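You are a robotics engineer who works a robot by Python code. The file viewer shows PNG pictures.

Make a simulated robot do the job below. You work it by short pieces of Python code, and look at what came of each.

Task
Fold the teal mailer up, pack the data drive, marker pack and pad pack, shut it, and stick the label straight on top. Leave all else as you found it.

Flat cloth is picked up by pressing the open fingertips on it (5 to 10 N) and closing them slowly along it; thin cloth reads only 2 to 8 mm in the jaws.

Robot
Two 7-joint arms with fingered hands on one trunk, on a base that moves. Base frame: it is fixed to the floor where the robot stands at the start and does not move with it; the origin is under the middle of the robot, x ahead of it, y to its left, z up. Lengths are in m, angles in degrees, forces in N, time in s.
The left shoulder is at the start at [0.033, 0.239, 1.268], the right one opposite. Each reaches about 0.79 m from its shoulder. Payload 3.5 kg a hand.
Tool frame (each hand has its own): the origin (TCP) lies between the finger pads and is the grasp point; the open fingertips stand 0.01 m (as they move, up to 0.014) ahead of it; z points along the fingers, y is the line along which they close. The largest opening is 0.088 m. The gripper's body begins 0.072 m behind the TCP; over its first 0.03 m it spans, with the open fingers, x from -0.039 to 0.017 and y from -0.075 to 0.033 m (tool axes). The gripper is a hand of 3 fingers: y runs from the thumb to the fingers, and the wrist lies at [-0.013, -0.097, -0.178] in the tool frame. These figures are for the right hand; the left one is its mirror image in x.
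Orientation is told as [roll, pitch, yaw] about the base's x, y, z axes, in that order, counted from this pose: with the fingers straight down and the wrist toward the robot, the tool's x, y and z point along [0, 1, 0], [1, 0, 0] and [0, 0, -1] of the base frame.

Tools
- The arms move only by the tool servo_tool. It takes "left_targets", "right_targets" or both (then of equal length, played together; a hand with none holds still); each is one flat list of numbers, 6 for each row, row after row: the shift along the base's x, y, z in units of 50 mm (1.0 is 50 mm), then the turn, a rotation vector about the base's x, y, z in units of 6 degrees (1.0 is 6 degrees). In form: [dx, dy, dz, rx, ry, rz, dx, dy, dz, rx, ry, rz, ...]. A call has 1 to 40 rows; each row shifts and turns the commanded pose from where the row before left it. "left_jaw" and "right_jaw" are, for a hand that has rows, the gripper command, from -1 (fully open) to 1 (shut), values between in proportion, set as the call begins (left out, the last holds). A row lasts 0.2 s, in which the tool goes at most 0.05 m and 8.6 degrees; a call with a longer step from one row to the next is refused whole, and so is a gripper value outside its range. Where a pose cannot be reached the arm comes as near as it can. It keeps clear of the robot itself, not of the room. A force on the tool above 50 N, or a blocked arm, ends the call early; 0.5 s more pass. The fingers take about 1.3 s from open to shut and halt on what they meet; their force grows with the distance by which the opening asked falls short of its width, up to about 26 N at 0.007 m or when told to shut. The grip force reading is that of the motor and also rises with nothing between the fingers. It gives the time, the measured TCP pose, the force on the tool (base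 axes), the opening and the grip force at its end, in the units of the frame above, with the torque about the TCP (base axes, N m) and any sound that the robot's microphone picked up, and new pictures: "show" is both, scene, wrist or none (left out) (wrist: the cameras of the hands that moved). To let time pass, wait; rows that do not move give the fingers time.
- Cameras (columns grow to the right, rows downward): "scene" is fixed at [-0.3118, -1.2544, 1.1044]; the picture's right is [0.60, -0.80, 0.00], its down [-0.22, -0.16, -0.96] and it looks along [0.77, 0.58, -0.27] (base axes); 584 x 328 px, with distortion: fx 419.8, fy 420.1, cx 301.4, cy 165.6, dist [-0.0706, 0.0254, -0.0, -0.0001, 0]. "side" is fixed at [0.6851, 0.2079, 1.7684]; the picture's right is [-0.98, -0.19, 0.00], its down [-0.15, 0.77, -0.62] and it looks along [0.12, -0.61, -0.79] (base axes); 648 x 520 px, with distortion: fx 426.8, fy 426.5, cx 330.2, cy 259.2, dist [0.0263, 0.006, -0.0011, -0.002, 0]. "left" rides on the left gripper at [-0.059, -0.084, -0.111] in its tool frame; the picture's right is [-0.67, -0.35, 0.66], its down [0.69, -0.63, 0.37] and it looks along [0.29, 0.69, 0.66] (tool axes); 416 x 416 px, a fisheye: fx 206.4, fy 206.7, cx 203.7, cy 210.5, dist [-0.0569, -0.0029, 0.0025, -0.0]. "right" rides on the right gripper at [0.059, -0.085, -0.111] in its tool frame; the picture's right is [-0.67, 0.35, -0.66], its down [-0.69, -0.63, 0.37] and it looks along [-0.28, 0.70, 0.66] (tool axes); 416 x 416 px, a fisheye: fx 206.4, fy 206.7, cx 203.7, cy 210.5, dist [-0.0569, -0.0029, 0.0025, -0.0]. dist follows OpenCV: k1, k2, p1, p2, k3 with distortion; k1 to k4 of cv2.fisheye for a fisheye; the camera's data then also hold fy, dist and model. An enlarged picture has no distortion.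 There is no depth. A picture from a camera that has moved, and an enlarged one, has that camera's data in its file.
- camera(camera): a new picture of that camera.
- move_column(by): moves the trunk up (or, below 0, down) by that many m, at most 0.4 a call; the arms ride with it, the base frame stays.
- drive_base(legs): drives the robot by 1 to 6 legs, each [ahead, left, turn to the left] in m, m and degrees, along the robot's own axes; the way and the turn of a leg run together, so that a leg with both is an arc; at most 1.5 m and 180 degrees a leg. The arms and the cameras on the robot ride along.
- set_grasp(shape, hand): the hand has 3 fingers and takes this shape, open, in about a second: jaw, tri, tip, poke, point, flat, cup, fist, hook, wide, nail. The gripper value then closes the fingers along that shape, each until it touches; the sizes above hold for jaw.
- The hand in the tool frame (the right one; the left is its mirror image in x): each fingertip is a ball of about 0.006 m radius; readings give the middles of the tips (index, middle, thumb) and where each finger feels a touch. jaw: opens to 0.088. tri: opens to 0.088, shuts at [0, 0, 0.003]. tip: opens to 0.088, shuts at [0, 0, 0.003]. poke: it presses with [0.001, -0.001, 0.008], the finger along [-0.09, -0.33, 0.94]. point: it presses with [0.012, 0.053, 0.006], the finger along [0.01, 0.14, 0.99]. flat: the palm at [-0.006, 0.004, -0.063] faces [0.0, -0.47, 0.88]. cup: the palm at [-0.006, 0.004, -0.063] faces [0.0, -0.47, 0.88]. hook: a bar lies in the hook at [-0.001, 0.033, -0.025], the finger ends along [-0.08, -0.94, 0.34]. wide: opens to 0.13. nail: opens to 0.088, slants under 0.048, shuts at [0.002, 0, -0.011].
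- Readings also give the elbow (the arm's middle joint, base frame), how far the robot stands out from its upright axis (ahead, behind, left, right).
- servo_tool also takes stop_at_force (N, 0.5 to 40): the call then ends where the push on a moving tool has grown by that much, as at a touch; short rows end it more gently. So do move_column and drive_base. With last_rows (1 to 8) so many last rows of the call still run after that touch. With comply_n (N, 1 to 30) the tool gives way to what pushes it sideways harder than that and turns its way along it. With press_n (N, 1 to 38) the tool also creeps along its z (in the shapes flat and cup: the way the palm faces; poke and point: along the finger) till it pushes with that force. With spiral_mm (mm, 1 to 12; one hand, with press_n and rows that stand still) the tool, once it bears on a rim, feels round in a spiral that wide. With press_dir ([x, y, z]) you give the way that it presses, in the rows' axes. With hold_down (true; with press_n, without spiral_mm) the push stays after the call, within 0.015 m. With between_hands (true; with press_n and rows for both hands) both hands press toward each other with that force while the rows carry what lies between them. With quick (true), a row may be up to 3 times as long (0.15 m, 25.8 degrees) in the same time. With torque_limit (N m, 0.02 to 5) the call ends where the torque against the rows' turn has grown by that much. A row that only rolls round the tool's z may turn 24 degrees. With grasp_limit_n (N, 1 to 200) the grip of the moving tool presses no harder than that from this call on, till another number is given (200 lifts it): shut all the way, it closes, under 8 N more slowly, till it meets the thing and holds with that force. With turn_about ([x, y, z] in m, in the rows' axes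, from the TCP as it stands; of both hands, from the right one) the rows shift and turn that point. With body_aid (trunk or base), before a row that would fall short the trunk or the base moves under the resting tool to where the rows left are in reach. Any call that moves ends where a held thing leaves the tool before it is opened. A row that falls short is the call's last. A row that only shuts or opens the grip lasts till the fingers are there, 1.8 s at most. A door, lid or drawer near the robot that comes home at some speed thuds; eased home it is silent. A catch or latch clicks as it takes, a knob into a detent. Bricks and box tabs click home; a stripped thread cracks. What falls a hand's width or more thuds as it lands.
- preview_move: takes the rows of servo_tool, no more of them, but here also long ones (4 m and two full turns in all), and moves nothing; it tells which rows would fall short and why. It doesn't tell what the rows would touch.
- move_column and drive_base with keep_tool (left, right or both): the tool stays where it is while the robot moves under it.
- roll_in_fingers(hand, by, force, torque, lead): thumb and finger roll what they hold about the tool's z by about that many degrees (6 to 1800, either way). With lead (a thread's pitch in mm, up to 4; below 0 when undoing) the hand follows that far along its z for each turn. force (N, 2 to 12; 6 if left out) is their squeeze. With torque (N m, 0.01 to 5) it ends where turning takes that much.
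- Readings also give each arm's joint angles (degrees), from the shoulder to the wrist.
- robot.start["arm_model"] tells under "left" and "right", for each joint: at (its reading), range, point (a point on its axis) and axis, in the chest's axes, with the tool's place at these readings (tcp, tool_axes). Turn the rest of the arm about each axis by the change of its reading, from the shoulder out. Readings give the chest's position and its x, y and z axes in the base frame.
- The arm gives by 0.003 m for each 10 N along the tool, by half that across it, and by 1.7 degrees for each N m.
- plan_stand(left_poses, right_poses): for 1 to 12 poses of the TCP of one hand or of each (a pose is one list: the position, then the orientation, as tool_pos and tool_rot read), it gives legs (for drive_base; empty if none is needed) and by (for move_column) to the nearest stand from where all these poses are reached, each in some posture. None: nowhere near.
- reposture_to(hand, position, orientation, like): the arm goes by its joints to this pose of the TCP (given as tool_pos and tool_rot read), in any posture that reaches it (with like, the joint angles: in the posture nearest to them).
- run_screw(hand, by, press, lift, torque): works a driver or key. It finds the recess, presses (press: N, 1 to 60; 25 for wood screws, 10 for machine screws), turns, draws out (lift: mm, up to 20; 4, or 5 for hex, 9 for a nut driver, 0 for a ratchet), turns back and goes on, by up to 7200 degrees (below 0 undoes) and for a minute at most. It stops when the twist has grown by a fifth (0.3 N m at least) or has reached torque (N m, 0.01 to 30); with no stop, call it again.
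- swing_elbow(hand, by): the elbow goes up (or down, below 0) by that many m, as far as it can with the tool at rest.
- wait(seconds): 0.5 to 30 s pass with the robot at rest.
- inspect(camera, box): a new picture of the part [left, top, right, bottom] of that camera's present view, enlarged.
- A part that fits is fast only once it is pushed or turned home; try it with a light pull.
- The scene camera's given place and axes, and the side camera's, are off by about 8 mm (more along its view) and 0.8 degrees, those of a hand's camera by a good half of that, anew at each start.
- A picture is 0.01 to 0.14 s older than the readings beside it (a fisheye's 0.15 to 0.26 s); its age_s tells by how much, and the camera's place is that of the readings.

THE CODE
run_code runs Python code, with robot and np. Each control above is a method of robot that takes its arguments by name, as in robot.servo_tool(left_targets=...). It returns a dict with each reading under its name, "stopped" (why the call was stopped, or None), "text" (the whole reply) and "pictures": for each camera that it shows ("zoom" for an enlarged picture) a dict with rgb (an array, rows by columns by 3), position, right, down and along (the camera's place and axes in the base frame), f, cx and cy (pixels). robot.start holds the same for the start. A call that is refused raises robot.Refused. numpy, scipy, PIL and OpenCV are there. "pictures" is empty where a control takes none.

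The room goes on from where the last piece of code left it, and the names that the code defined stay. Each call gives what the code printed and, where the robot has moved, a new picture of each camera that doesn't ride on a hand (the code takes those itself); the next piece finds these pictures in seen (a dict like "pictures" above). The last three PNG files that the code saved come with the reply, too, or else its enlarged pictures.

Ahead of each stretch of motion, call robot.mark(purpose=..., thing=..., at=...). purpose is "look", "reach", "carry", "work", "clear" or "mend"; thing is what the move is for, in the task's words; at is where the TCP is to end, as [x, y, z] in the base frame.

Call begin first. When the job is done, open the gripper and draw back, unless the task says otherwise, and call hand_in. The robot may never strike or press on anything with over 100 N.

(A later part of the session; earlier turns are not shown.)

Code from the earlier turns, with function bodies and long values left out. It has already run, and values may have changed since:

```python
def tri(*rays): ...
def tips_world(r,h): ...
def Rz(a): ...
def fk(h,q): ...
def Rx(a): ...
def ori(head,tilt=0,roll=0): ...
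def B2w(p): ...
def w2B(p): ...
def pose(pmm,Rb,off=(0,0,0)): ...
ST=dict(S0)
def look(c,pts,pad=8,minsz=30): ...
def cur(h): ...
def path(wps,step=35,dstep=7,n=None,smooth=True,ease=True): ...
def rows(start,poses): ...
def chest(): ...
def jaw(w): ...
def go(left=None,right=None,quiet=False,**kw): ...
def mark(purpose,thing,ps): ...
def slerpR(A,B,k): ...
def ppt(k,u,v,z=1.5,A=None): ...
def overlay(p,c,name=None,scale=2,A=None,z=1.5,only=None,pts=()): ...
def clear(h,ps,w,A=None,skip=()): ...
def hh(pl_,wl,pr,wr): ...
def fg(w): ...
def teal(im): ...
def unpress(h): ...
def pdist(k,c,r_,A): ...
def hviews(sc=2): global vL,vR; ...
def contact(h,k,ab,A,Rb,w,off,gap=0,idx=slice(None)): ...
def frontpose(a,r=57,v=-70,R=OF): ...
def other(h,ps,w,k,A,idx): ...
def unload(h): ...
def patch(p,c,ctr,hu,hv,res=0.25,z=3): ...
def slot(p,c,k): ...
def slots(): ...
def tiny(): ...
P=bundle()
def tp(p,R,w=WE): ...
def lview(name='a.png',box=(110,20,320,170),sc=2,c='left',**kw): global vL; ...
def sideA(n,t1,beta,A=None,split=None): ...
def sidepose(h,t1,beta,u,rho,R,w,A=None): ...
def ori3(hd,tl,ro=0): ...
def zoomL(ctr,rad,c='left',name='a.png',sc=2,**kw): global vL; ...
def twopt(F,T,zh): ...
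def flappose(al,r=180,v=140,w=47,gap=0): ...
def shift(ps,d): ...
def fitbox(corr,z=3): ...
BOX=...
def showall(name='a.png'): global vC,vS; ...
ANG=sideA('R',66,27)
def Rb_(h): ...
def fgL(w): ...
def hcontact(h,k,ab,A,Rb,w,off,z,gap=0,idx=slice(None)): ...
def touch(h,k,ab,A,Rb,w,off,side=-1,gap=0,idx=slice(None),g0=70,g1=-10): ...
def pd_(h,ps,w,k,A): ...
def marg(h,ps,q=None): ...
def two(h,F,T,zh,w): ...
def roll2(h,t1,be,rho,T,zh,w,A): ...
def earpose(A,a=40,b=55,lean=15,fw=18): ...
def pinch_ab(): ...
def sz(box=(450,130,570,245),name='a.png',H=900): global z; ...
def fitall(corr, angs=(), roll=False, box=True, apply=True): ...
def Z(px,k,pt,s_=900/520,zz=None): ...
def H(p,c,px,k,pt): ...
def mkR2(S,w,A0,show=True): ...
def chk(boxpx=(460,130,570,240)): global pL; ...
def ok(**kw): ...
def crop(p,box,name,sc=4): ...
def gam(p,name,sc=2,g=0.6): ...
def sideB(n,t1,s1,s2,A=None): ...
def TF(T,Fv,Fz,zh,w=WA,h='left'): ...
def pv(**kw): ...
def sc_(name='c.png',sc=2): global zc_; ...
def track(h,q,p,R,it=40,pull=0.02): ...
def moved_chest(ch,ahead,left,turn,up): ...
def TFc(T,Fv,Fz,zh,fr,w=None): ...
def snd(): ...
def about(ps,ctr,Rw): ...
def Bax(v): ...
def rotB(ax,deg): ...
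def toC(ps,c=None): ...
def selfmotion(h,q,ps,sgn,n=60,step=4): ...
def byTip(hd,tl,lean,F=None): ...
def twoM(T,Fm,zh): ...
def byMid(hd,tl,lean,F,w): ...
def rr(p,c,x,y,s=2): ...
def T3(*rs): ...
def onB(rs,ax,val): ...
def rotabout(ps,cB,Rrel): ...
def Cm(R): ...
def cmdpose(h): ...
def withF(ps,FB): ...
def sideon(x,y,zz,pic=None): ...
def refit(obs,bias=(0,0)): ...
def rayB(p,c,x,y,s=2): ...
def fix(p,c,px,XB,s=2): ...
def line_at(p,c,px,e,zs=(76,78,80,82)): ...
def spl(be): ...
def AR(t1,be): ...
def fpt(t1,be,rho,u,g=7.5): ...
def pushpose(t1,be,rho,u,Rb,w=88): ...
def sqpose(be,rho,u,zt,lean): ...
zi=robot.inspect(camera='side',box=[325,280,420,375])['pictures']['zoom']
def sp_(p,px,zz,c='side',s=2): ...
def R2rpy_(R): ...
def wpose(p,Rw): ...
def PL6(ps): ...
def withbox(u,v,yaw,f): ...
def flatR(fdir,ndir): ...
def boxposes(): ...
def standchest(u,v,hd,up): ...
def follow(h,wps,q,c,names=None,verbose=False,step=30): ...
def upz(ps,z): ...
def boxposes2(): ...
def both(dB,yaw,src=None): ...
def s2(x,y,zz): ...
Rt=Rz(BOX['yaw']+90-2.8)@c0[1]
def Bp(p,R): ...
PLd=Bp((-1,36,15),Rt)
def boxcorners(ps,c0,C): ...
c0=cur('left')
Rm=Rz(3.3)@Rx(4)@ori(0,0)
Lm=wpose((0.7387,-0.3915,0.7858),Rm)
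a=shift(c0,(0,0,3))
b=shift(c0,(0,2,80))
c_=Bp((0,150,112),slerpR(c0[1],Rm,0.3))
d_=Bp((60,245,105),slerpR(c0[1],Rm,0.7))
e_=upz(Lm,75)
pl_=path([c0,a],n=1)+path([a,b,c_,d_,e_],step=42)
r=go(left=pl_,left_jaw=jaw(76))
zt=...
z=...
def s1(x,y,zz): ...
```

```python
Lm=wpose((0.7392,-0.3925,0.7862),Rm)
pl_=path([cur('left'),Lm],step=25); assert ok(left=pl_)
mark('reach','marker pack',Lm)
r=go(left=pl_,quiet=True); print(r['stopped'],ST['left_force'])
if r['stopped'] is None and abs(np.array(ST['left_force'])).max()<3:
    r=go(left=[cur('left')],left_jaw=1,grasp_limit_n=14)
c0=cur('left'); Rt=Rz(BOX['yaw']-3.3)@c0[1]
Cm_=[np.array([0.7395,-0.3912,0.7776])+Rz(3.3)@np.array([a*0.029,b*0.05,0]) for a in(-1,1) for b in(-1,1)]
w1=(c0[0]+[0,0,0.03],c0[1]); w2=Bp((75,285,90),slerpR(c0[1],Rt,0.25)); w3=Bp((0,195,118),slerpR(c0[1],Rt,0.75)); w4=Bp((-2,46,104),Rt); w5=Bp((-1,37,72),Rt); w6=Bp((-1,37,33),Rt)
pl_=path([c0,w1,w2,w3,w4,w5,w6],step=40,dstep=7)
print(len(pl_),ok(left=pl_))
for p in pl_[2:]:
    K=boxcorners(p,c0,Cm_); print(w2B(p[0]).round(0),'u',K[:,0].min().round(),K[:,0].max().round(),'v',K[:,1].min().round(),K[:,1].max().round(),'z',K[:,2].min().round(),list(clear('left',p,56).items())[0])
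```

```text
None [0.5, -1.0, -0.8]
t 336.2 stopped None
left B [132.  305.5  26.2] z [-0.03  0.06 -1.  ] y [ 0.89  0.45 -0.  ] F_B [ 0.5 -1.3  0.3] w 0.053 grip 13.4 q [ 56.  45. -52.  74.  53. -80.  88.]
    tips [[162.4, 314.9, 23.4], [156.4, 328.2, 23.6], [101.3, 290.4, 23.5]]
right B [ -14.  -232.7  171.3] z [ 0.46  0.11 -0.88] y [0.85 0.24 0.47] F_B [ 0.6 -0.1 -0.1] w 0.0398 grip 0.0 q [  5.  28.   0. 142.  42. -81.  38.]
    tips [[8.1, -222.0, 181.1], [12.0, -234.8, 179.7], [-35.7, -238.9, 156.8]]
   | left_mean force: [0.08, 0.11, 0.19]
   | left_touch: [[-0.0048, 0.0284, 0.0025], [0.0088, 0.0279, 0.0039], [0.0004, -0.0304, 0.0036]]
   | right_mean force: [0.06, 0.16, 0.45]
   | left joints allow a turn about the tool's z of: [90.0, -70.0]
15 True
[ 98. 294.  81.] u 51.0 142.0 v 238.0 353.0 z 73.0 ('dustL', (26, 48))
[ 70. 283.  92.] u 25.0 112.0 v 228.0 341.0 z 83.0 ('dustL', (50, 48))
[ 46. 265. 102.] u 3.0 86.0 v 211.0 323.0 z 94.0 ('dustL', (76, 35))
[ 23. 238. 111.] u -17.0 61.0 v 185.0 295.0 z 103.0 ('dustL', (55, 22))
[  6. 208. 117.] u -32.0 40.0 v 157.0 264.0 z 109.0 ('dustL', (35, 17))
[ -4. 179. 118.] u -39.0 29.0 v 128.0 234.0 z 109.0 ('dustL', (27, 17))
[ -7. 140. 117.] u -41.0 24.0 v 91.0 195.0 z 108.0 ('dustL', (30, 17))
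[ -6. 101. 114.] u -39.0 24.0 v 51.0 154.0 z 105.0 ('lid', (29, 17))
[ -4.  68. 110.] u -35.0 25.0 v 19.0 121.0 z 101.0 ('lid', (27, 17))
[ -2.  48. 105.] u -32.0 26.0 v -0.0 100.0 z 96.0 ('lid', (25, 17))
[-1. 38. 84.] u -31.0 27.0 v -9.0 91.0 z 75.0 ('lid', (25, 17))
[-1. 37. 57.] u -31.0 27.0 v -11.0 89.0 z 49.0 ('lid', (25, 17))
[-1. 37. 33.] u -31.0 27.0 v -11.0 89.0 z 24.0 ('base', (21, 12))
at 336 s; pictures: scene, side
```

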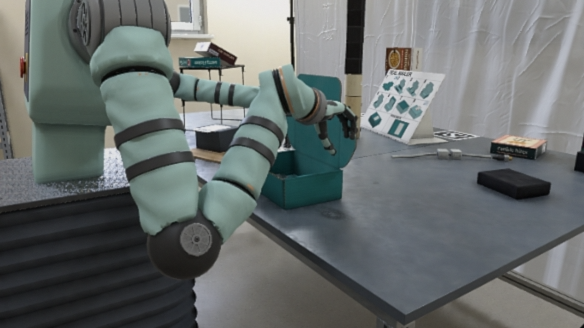

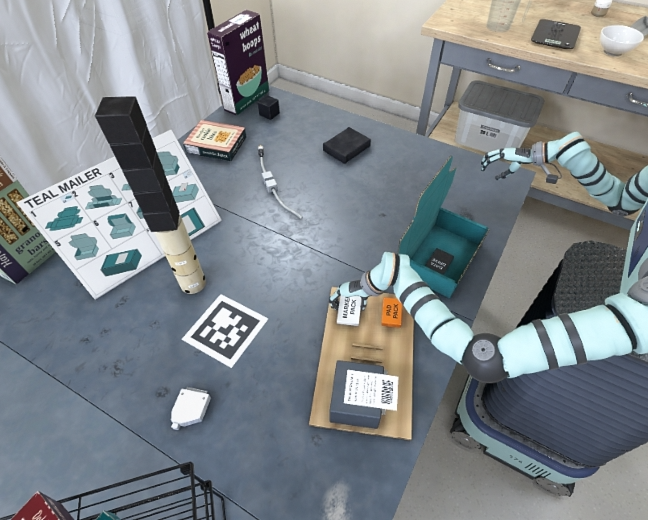

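```python
mark('carry','marker pack',Bp((-1,37,25.5),Rt))
r=go(left=pl_,quiet=True); print(r['stopped'],w2B(cur('left')[0]).round(1),ST['left_force'],ST['left_width'])
if r['stopped'] is None and ST['left_width']>0.045:
    r=go(left=path([cur('left'),Bp((0,37,24),Rt)],n=2),stop_at_force=3)
z=look('side',[B2w(np.array(p,float)) for p in [(-100,-130,0),(100,-130,100),(-100,130,0),(100,130,100),(100,130,0)]],pad=4); gam(z,'a.png',g=0.6,sc=1)
c0=cur('left')
Rp_=Rz(3)@Rx(4)@ori(0,0); Lp=wpose((0.6295,-0.3975,0.7875),Rp_)
a=shift(c0,(0,0,3)); b=shift(c0,(0,2,72)); c_=Bp((-5,150,112),slerpR(c0[1],Rp_,0.35)); d_=Bp((10,235,100),slerpR(c0[1],Rp_,0.85)); e_=upz(Lp,70)
pl_=path([c0,a],n=1)+path([a,b,c_,d_,e_,Lp],step=40)
print(len(pl_),ok(left=pl_),w2B(Lp[0]).round()); print([list(clear('left',p,70,skip=('base',)).items())[0] for p in pl_[1:]])
```

```text
None [ 1.1 38.2 33.5] [0.0, -0.6, -0.7] 0.0516
t 341.4 stopped stopped in row 2 (left hand): the force on the tool changed by as much as was asked; the commanded pose now lies on the row's line, as far along as the tool got
left B [ 0.4 36.5 26.4] z [ 0.01  0.07 -1.  ] y [ 1.   -0.    0.01] F_B [-0.5 -1.2  0.2] w 0.0516 grip 13.7 q [  58.   30.  -68.  104.   51. -103.  108.]
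    tips [[31.8, 31.4, 23.8], [31.9, 45.8, 24.1], [-33.8, 36.8, 23.4]]
right B [ -14.3 -233.8  169.3] z [ 0.46  0.12 -0.88] y [0.85 0.24 0.47] F_B [-0.2  0.2 -0.4] w 0.0398 grip 0.0 q [  5.  28.   0. 142.  42. -81.  38.]
    tips [[7.8, -223.1, 179.1], [11.7, -235.9, 177.7], [-36.0, -240.0, 154.8]]
   | left_touch: [[-0.0048, 0.0279, 0.0032], [0.0088, 0.0288, 0.0033], [0.0001, -0.0302, 0.0031]]
   | left joints allow a turn about the tool's z of: [300.0, -70.0]
   | stopped in row 2 (left hand): the force on the tool changed by as much as was asked; the commanded pose now lies on the row's line, as far along as the tool got
13 True [ 31. 258.  28.]
[('lid', (20, 28)), ('lid', (20, 28)), ('lid', (19, 17)), ('lid', (21, 17)), ('lid', (23, 17)), ('dustL', (24, 17)), ('dustL', (25, 17)), ('dustL', (50, 20)), ('dustL', (65, 22)), ('table', (67, 12)), ('table', (45, 12)), ('table', (18, 12))]
at 341 s; pictures: scene, side, a.png
```

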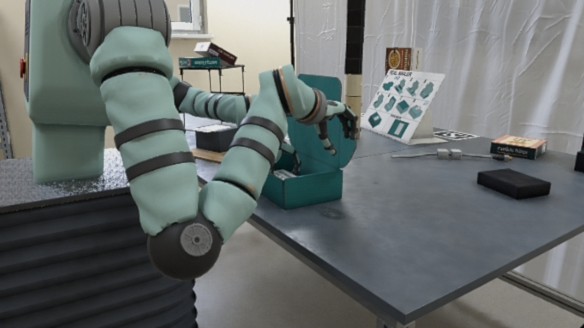

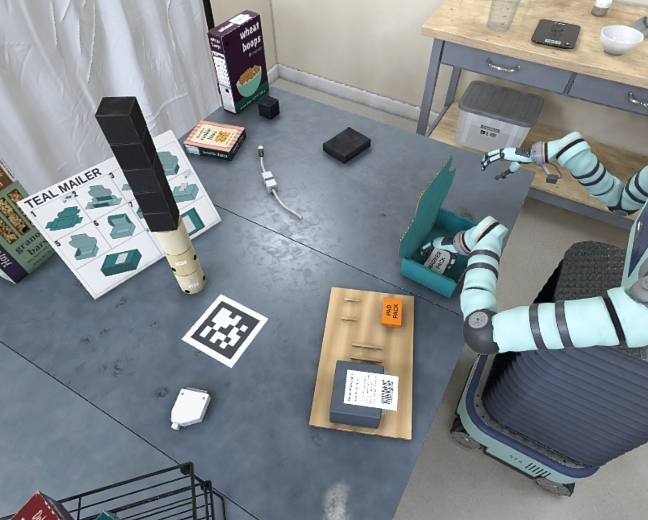

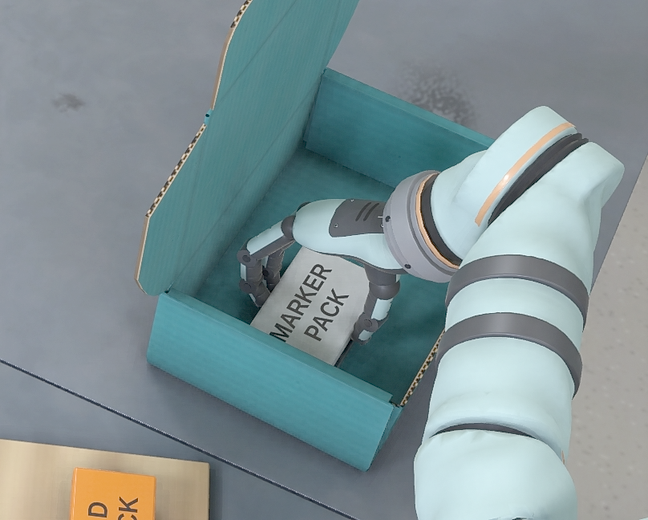

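```python
mark('reach','pad pack',Lp)
pl_=path([c0,a],n=1)+path([a,b,c_,d_,e_,upz(Lp,50),Lp],step=36)
assert ok(left=pl_)
r=go(left=pl_,left_jaw=jaw(70),quiet=True); print(r['stopped'],ST['left_force'],(cur('left')[0]-Lp[0]).round(4))
z=look('side',[B2w(np.array(p,float)) for p in [(-100,-130,0),(100,-130,100),(-100,330,0),(100,330,100),(100,130,0)]],pad=4); gam(z,'a.png',g=0.6,sc=1)
if r['stopped'] is None and abs(np.array(ST['left_force'])).max()<3:
    r=go(left=[cur('left')],left_jaw=1,grasp_limit_n=14)
c0=cur('left'); Rt=Rz(BOX['yaw']-3)@c0[1]
Cp_=[np.array([0.6295,-0.3967,0.7776])+Rz(3)@np.array([a*0.0247,b*0.0395,0]) for a in(-1,1) for b in(-1,1)]
w1=(c0[0]+[0,0,0.03],c0[1]); w2=Bp((14,232,98),slerpR(c0[1],Rt,0.25)); w3=Bp((-4,140,120),slerpR(c0[1],Rt,0.7)); w4=Bp((-3,-45,100),Rt); w5=Bp((-2,-61,62),Rt); w6=Bp((-2,-61,20),Rt)
pl_=path([c0,w1,w2,w3,w4,w5,w6],step=42,dstep=7)
print(len(pl_),ok(left=pl_))
for p in pl_[2:]:
    K=boxcorners(p,c0,Cp_); print(w2B(p[0]).round(0),'u',K[:,0].min().round(),K[:,0].max().round(),'v',K[:,1].min().round(),K[:,1].max().round(),'z',K[:,2].min().round(),list(clear('left',p,48).items())[0],hh(p,48,cur('right'),40))
```

```text
None [-0.2, 0.7, -0.8] [ 0.0009  0.0017 -0.0005]
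t 346.2 stopped None
left B [ 31.5 260.4  27.1] z [-0.04  0.07 -1.  ] y [ 0.9   0.43 -0.  ] F_B [-0.4 -0.4 -0.1] w 0.0444 grip 13.9 q [ 48.  52. -55. 104.  54. -98. 110.]
    tips [[57.8, 268.5, 23.5], [52.0, 281.1, 24.9], [4.0, 247.6, 24.1]]
right B [ -14.1 -233.2  171. ] z [ 0.46  0.11 -0.88] y [0.85 0.24 0.47] F_B [ 0.1  0.3 -0.5] w 0.0398 grip 0.0 q [  5.  28.   0. 142.  42. -81.  38.]
    tips [[8.1, -222.5, 180.8], [11.9, -235.2, 179.4], [-35.7, -239.3, 156.5]]
   | left_mean force: [0.18, -0.02, 0.11]
   | left_touch: [[-0.0059, 0.0252, 0.0034], [0.0099, 0.0243, 0.0028], [-0.0003, -0.0264, 0.0032]]
   | right_mean force: [0.17, 0.19, 0.03]
   | left joints allow a turn about the tool's z of: [300.0, -60.0]
14 True
[ 14. 231.  98.] u -23.0 50.0 v 185.0 276.0 z 89.0 ('dustL', (56, 22)) 313
[  6. 205. 109.] u -29.0 39.0 v 159.0 249.0 z 100.0 ('dustL', (38, 19)) 289
[ -1. 170. 117.] u -33.0 31.0 v 125.0 212.0 z 108.0 ('dustL', (25, 17)) 257
[ -5. 133. 120.] u -35.0 24.0 v 89.0 174.0 z 111.0 ('dustL', (29, 17)) 225
[ -6.  92. 119.] u -36.0 21.0 v 49.0 133.0 z 110.0 ('lid', (31, 17)) 187
[ -6.  49. 116.] u -35.0 20.0 v 6.0 89.0 z 107.0 ('lid', (31, 17)) 147
[ -5.   9. 112.] u -33.0 20.0 v -33.0 48.0 z 103.0 ('lid', (30, 17)) 111
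[ -4. -23. 107.] u -31.0 21.0 v -64.0 16.0 z 97.0 ('lid', (29, 17)) 83
[ -3. -45. 100.] u -29.0 21.0 v -85.0 -6.0 z 91.0 ('lid', (29, 28)) 66
[ -2. -59.  75.] u -28.0 22.0 v -99.0 -20.0 z 66.0 ('lid', (28, 28)) 59
[ -2. -61.  47.] u -28.0 22.0 v -101.0 -22.0 z 37.0 ('back', (28, 28)) 71
[ -2. -61.  20.] u -28.0 22.0 v -101.0 -22.0 z 11.0 ('base', (8, 12)) 87
at 346 s; pictures: scene, side, a.png
```

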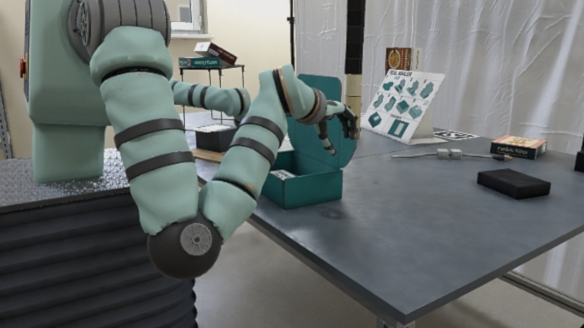

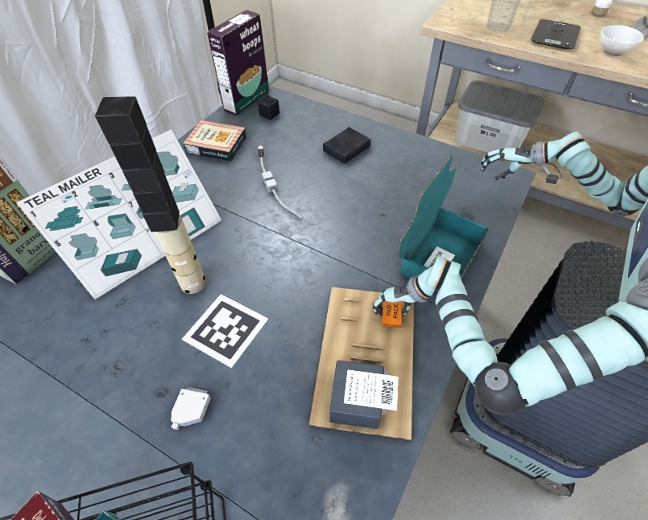

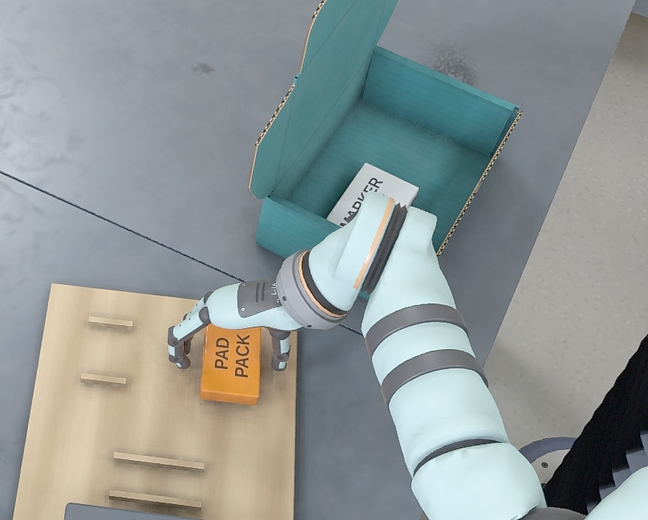

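```python
w5=Bp((-2,-60.5,62),Rt); w6=Bp((-2,-60.5,22),Rt)
pl_=path([c0,w1,w2,w3,w4,w5,w6],step=40,dstep=7); assert ok(left=pl_)
mark('carry','pad pack',Bp((-2,-60.5,13),Rt))
r=go(left=pl_,quiet=True); print(r['stopped'],w2B(cur('left')[0]).round(1),ST['left_force'],ST['left_width'])
if r['stopped'] is None and ST['left_width']>0.04:
    r=go(left=path([cur('left'),Bp((-2,-60.5,11.5),Rt)],n=2),stop_at_force=3)
z=look('side',[B2w(np.array(p,float)) for p in [(-100,-130,0),(100,-130,100),(-100,130,0),(100,130,100),(100,130,0)]],pad=4); gam(z,'a.png',g=0.6,sc=2)
zt=look('right',[B2w(np.array(p,float)) for p in [(-76,-110,3),(76,-110,3),(76,110,3),(-76,110,3),(-76,-110,80)]],pad=0); gam(zt,'b.png',g=0.55)
```

```text
None [ -1.9 -62.9  22.3] [0.4, -0.4, 0.0] 0.0426
t 350.9 stopped stopped in row 2 (left hand): the force on the tool changed by as much as was asked; the commanded pose now lies on the row's line, as far along as the tool got
left B [ -3.5 -62.2  13.7] z [-0.    0.07 -1.  ] y [ 1. -0. -0.] F_B [ 0.7 -0.4 -0.3] w 0.0419 grip 14.3 q [  64.   13.  -73.   88.   52. -104.  114.]
    tips [[23.0, -66.7, 10.1], [23.6, -52.5, 10.6], [-33.1, -62.0, 11.3]]
right B [ -14.9 -234.4  170.5] z [ 0.46  0.12 -0.88] y [0.85 0.24 0.47] F_B [-0.3  1.   1.4] w 0.0398 grip 0.1 q [  5.  28.   0. 142.  42. -81.  38.]
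    tips [[7.3, -223.7, 180.3], [11.1, -236.4, 178.9], [-36.5, -240.5, 156.0]]
   | left_touch: [[-0.0051, 0.0227, 0.0029], [0.0097, 0.0228, 0.0038], [-0.0001, -0.0259, 0.0014]]
   | left joints allow a turn about the tool's z of: [140.0, -60.0]
   | stopped in row 2 (left hand): the force on the tool changed by as much as was asked; the commanded pose now lies on the row's line, as far along as the tool got
at 351 s; pictures: scene, side, a.png, b.png
```

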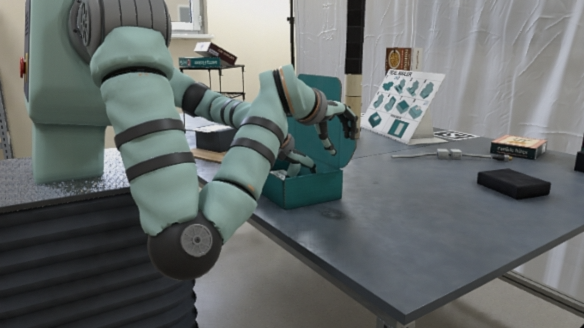

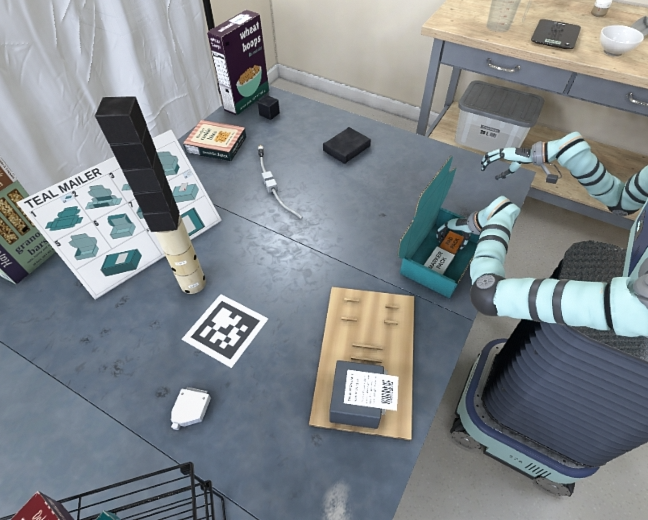

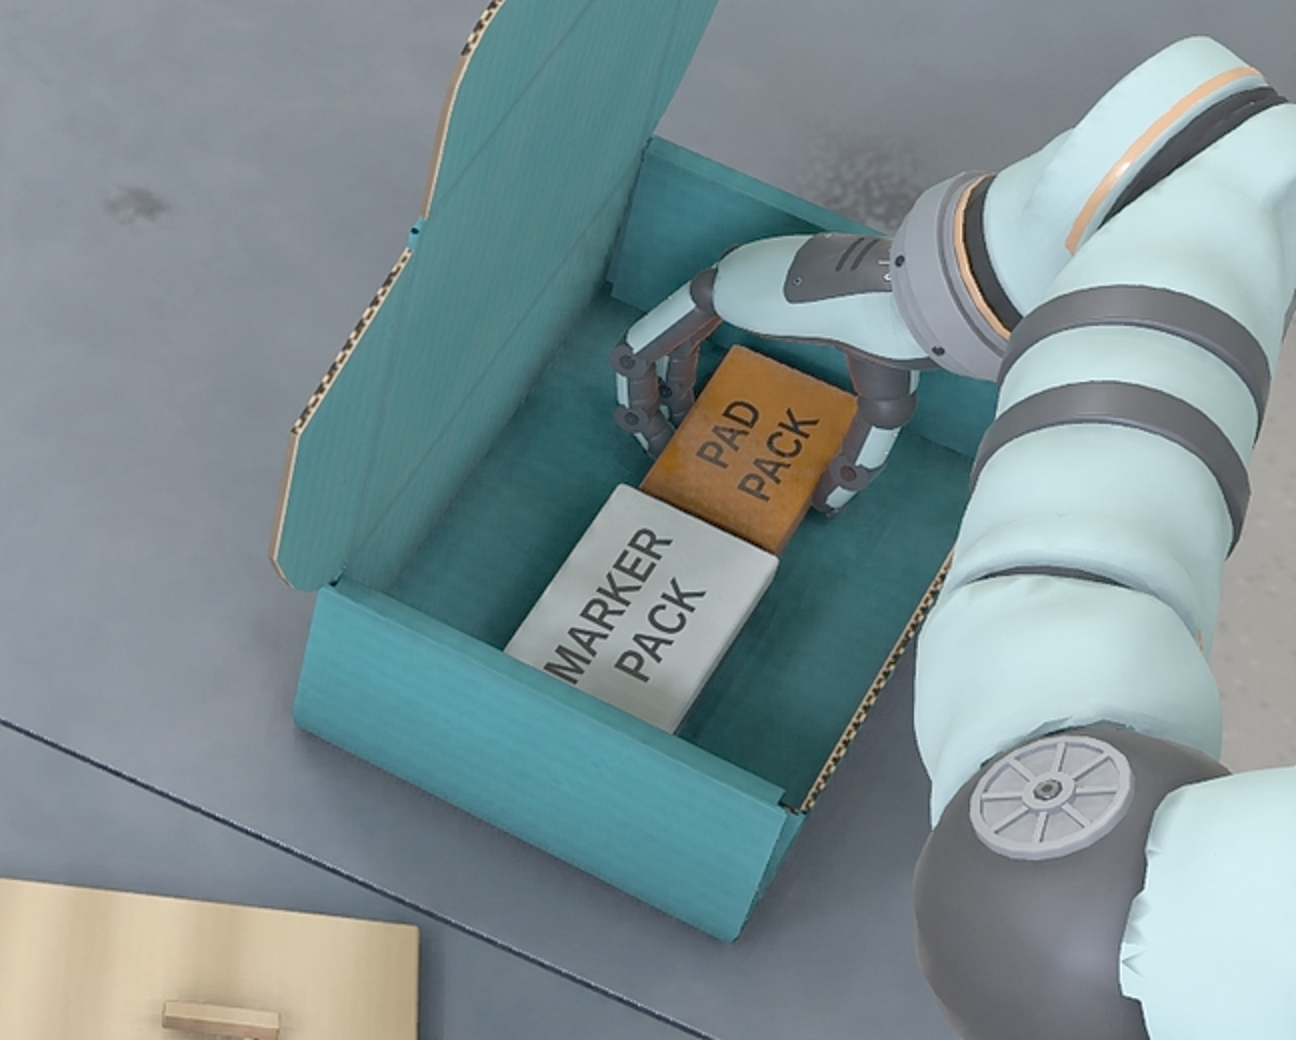

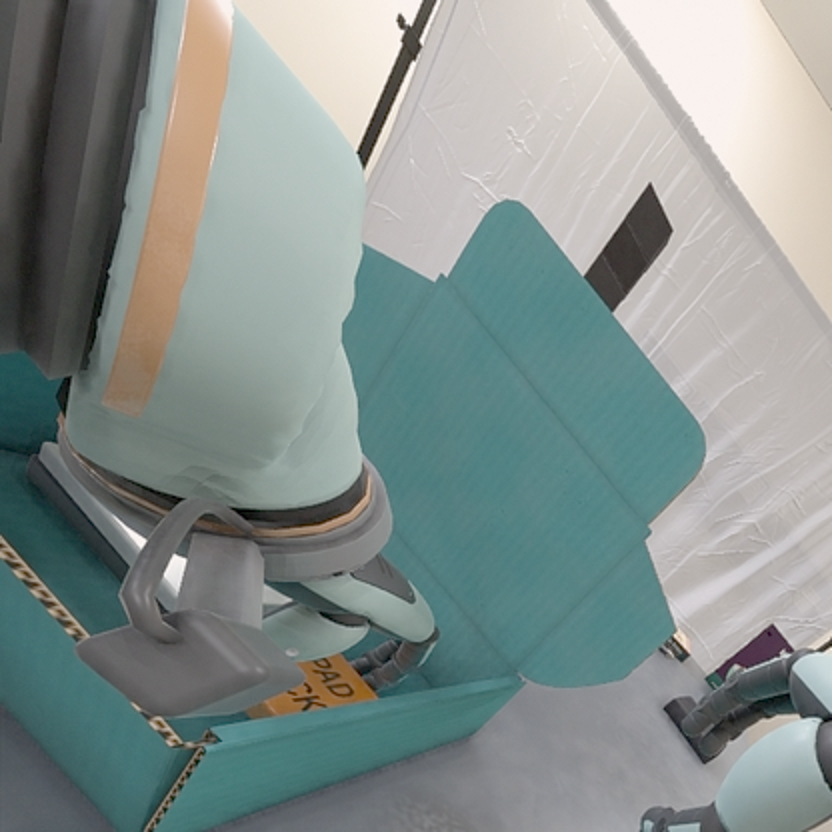

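```python
print('pad far corners',s2(735,346,18),s2(857,393,18),'marker',s2(622,484,27),s2(778,558,27),'wall foot',s2(612,294,3))
za=look('right',[B2w(np.array(p,float)) for p in [(60,-110,65),(80,-110,65),(80,-140,95),(60,-110,95)]],pad=4); gam(za,'a.png',g=0.55)
zb=look('scene',[B2w(np.array(p,float)) for p in [(60,-110,60),(80,-110,60),(80,-160,110),(60,-100,110)]],pad=2); gam(zb,'b.png',g=0.55)
zc=look('right',[B2w(np.array(p,float)) for p in [(76,-175,74),(76,-175,200),(76,-100,290),(76,110,290),(76,110,200)]],pad=4); overlay(zc,'right','c.png',only=['lid','flap','dustR','dustL','back','outR'])
```

```text
pad far corners [  22.6 -101.3   18. ] [ -21.5 -104.5   18. ] marker [ 27.4 -13.9  27. ] [-29.2 -13.3  27. ] wall foot [  72.3 -114.4    3. ]
at 351 s; pictures: a.png, b.png, c.png
```

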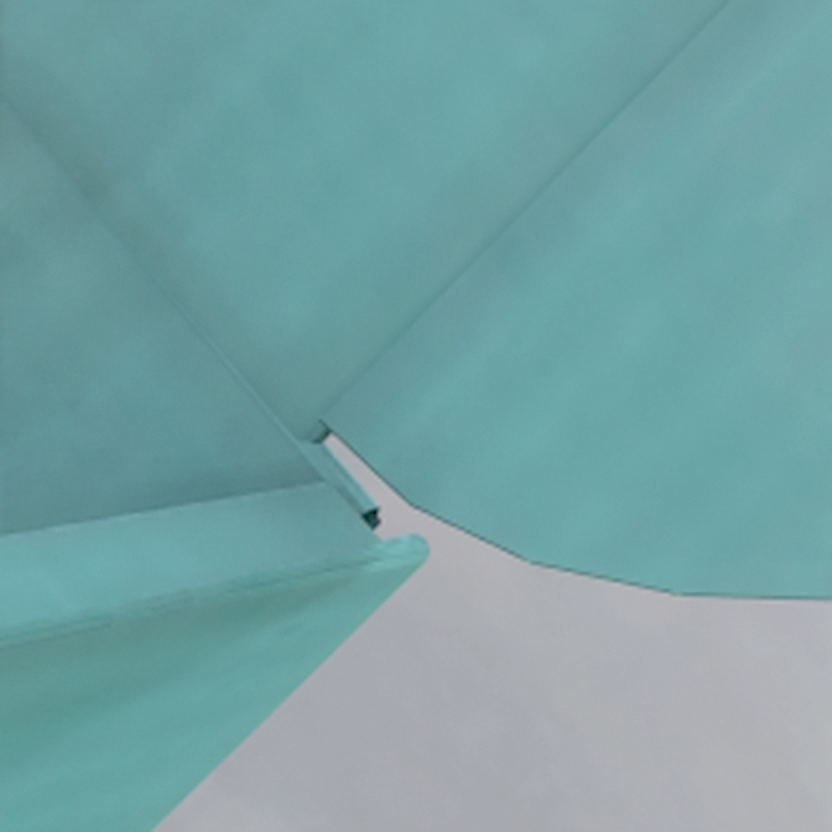

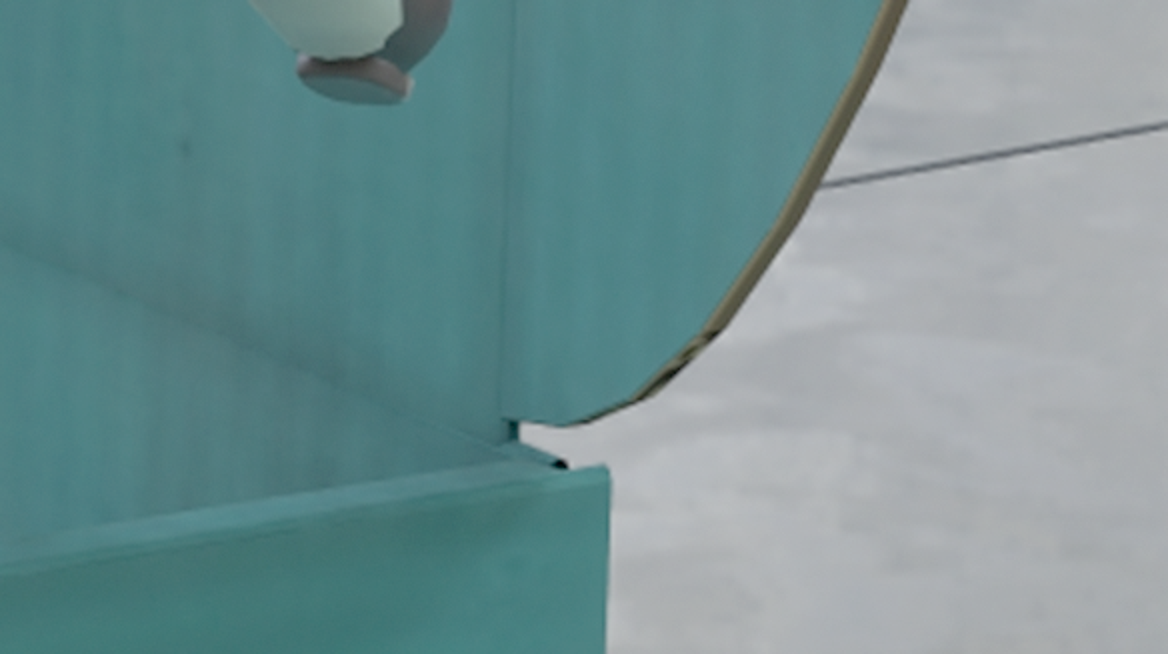

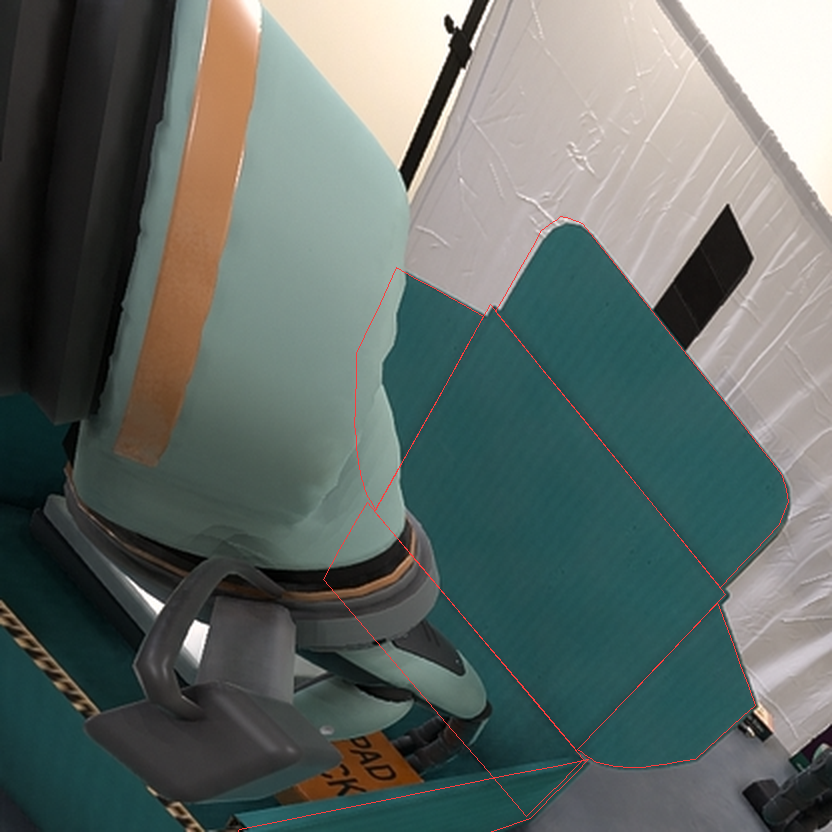

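```python
ANG.update(lid=0.5,flap=0,dustL=0,dustR=0,front=87)
def AL(lam=0.5,fl=0,du=0): return {**ANG,'lid':lam,'flap':fl,'dustL':du,'dustR':du}
print(ppt('flap',363,0,1.5,AL()).round(1),ppt('flap',363,0,1.5,AL(0,90)).round(1),ppt('dustL',257,169,1.5,AL(0,0,90)).round(1),ppt('lid',298,0,1.5,AL(90)).round(1))
def toppose(ph,tl,v=25,r=50): 
    X=np.array(ppt('flap',298+r,v,1.5,AL(0.5,ph)),float)+[1.5*np.cos(np.radians(ph)),0,1.5+1.5*np.sin(np.radians(ph))]
    return pose(tuple(X),ori(-8,tl),(0,0,3))
TP=[toppose(*k) for k in [(0,25),(8,37),(25,46),(45,54),(70,63),(95,71)]]
c0=cur('left')
pre=(TP[0][0]-TP[0][1][:,2]*0.035,TP[0][1])
w=[shift(c0,(0,0,3)),shift(c0,(-2,3,90)),pose((-5,-15,220),ori(-4,14)),pose((28,15,305),ori(-8,24)),pre,TP[0]]
pl_=path([c0,w[0]],n=1)+path(w,step=42)
print(len(pl_),pv(left=pl_+path(TP,step=15,dstep=6)))
print([list(clear('left',p,62,AL(),skip=('base',)).items())[0] for p in pl_[1:]],min(hh(p,62,cur('right'),40) for p in pl_))
def gori(h,ga,p=15):
    s=1 if h=='left' else -1; g=np.radians(ga); p=np.radians(p)
    zz=np.array([np.sin(g)*np.cos(p),-s*np.cos(g)*np.cos(p),-np.sin(p)]); y=np.array([np.cos(g),s*np.sin(g),0]); return np.c_[np.cross(y,zz),y,zz]
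def dustpt(h,lam,ph,a,d,n):
    """point n mm outside the flap's inner face (hinge plane)"""
    s=1 if h=='left' else -1; l=np.radians(lam); f=np.radians(ph)
    dep=d*np.sin(f)-n*np.cos(f); v=s*(107.5+d*np.cos(f)+n*np.sin(f))
    return np.array([76.5-a*np.sin(l)-dep*np.cos(l),v,74.5+a*np.cos(l)-dep*np.sin(l)])
def dpinch(h,ph,ga,lam=0.5,a=108,d=45): return pose(tuple(dustpt(h,lam,ph,a,d,1.5)),gori(h,ga),(0,0,3))
def dfing(h,lam,ph,ga,w,a=108,d=41,p=15): return pose(tuple(dustpt(h,lam,ph,a,d,9)),gori(h,ga,p),fgL(w) if h=='left' else fg(w))
for h in('left','right'):
    D=[dpinch(h,0,12,d=85),dpinch(h,0,12),dpinch(h,8,32),dpinch(h,35,42),dpinch(h,68,45),dfing(h,0.5,85,43,46),dfing(h,0.5,101,42,46)]+[dfing(h,l,101,42,46) for l in(20,40,62)]
    src=TP[-1] if h=='left' else cur(h)
    q=np.array(ST[h+'_joint angles'],float); c=chest()
    if h=='left': o,q=follow(h,[c0]+w+TP[1:],q,c); print(o,q.round())
    o,q=follow(h,[src]+D,q,c); print(h,o,q.round())
    full=(pl_+path(TP,step=30,dstep=8) if h=='left' else [])
    print(robot.preview_move(**{h+'_targets':rows(cur(h),([w[1],w[2],TP[0],TP[3],TP[-1],pose((-20,150,230),slerpR(ori(-8,71),gori(h,12),0.5))] if h=='left' else [])+D)})['text'][:300])
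```

```text
[ 74.6   0.  288. ] [ 11.5   0.  223. ] [ 15.  107.5 182. ] [-74.    0.   72.5]
13 every row is in reach
[('front', (25, 8)), ('lid', (27, 28)), ('lid', (28, 28)), ('lid', (30, 28)), ('lid', (32, 28)), ('lid', (33, 28)), ('flap', (30, 28)), ('flap', (24, 24)), ('flap', (23, 23)), ('flap', (26, 12)), ('flap', (32, 12)), ('flap', (25, 0))] 54
[(0, 35), (0, 36), (0, 24), (0, 21), (0, 24), (0, 28), (0, 23), (0, 19), (0, 17), (0, 18), (0, 22)] [ 54.  37. -76. 119. -28. -96. 124.]
left [(0, 4), (0, 4), (0, 1), (0, 1), (0, 2), (0, 4), (0, 7), (0, 7), (0, 6), (0, 3)] [  9.  39. -49. 126. -31. -56. 169.]
every row is in reach
left fingertips at the last pose, as now bent (base frame): [[0.506, -0.51, 0.855], [0.505, -0.507, 0.84], [0.451, -0.526, 0.85]]
right [(0, 5), (0, 33), (0, 18), (0, 6), (0, 3), (0, 2), (0, 2), (0, 4), (0, 7), (0, 10)] [-24. -12. -20. 125.  -4. -23.  78.]
right hand would fall short: row 8, 9, 10 (row 8: the arm would meet the robot's body; short by 0.019 m and 0.0 degrees; another posture of the arm reaches the last pose; with body_aid the robot looks for a place from which the rows are in reach)
right fingertips at the last pose, as now bent (base
at 351 s; pictures: scene, side
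```

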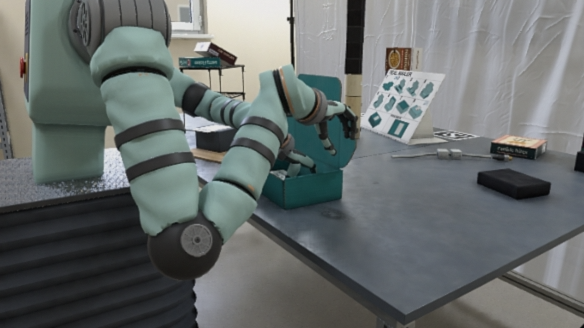

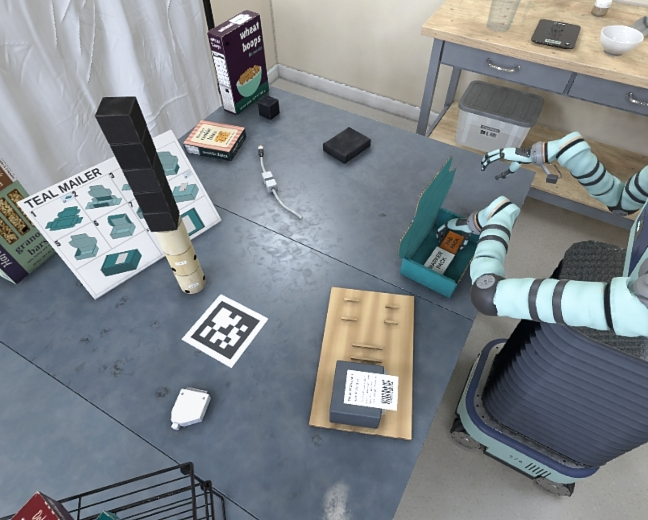

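```python
ch=chest(); qL=np.array([54,37,-76,119,-28,-96,124.]); qR=np.array(ST['right_joint angles'],float)
def Dlist(h,p=15): return [dpinch(h,0,12,d=85),dpinch(h,0,12),dpinch(h,8,32),dpinch(h,35,42),dpinch(h,68,45),dfing(h,0.5,101,42,46)]+[dfing(h,l,101,42,46) for l in(30,62)]
for st in [(-530,300,-1,0),(-560,300,-1,0),(-560,300,-1,-0.05),(-590,300,-1,-0.05)]:
    c=standchest(*st); back=(-458-st[0])
    for h,q0,src in[('left',qL,TP[-1]),('right',qR,cur('right'))]:
        s=(src[0]+(c[0]-ch[0]),src[1])
        o,q=follow(h,[s]+Dlist(h),q0.copy(),c); x,R,pts,_=fk(h,q); print(st,h,o,q.round(),'elbow',(pts[3]*1000).round())
```

```text
(-530, 300, -1, 0) left [(0, 7), (0, 7), (0, 2), (0, 2), (0, 2), (0, 4), (0, 5), (0, 2)] [ 17.  39. -45. 117. -24. -53. 170.] elbow [ 149.  411. -227.]
(-530, 300, -1, 0) right [(0, 8), (0, 35), (0, 19), (0, 7), (0, 1), (0, 1), (0, 2), (0, 5)] [ -8. -16. -13. 115.   0. -28.  76.] elbow [  31. -151. -288.]
(-560, 300, -1, 0) left [(0, 8), (0, 8), (0, 2), (0, 1), (0, 2), (0, 3), (0, 4), (0, 2)] [ 22.  39. -45. 112. -22. -50. 170.] elbow [ 171.  406. -219.]
(-560, 300, -1, 0) right [(0, 8), (0, 35), (0, 20), (0, 9), (0, 2), (0, 1), (0, 2), (0, 4)] [ -1. -16.  -9. 110.   1. -28.  76.] elbow [  62. -149. -287.]
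(-560, 300, -1, -0.05) left [(0, 14), (0, 12), (0, 5), (0, 2), (0, 2), (0, 3), (0, 3), (0, 3)] [ 27.  44. -46. 120. -11. -59. 169.] elbow [ 191.  424. -192.]
(-560, 300, -1, -0.05) right [(0, 8), (0, 36), (0, 22), (0, 12), (0, 6), (0, 4), (0, 4), (0, 7)] [  2. -14. -13. 118.  -2. -41.  88.] elbow [  75. -161. -289.]
(-590, 300, -1, -0.05) left [(0, 14), (0, 12), (0, 5), (0, 2), (0, 2), (0, 3), (0, 3), (0, 3)] [ 31.  43. -46. 114.  -9. -56. 169.] elbow [ 210.  418. -182.]
(-590, 300, -1, -0.05) right [(0, 8), (0, 36), (0, 24), (0, 13), (0, 7), (0, 5), (0, 5), (0, 6)] [  8. -15.  -8. 113.  -0. -40.  86.] elbow [ 103. -156. -283.]
at 351 s; pictures: none, as the robot has not moved
```

```python
mark('reach','front flap of the lid',TP[0])
assert ok(left=pl_)
r=go(left=pl_,left_jaw=jaw(62))
zl_=robot.camera(camera='left')['pictures']['left']; overlay(zl_,'left','b.png',only=['lid','flap','dustR','dustL'],A=AL())
z=look('side',[B2w(np.array(p,float)) for p in [(-100,-130,0),(100,-130,330),(-100,130,0),(100,170,300),(100,130,0)]],pad=4); gam(z,'a.png',g=0.6,sc=2)
```

```text
t 353.9 stopped None
left B [ 77.1  26.8 275.8] z [ 0.41 -0.06 -0.91] y [ 0.9  -0.13  0.42] F_B [-1.   0.5  0.2] w 0.0624 grip 0.1 q [  72.   36.  -49.  115.   53. -104.   96.]
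    tips [[110.4, 17.6, 288.8], [113.6, 31.5, 287.7], [44.5, 32.6, 258.1]]
right B [ -14.8 -233.9  170.7] z [ 0.46  0.12 -0.88] y [0.85 0.24 0.47] F_B [ 0.3  0.1 -0.5] w 0.0398 grip 0.0 q [  5.  28.   0. 142.  42. -81.  38.]
    tips [[7.3, -223.2, 180.5], [11.2, -236.0, 179.1], [-36.5, -240.1, 156.2]]
   | left joints allow a turn about the tool's z of: [300.0, -70.0]
at 354 s; pictures: scene, side, b.png, a.png
```

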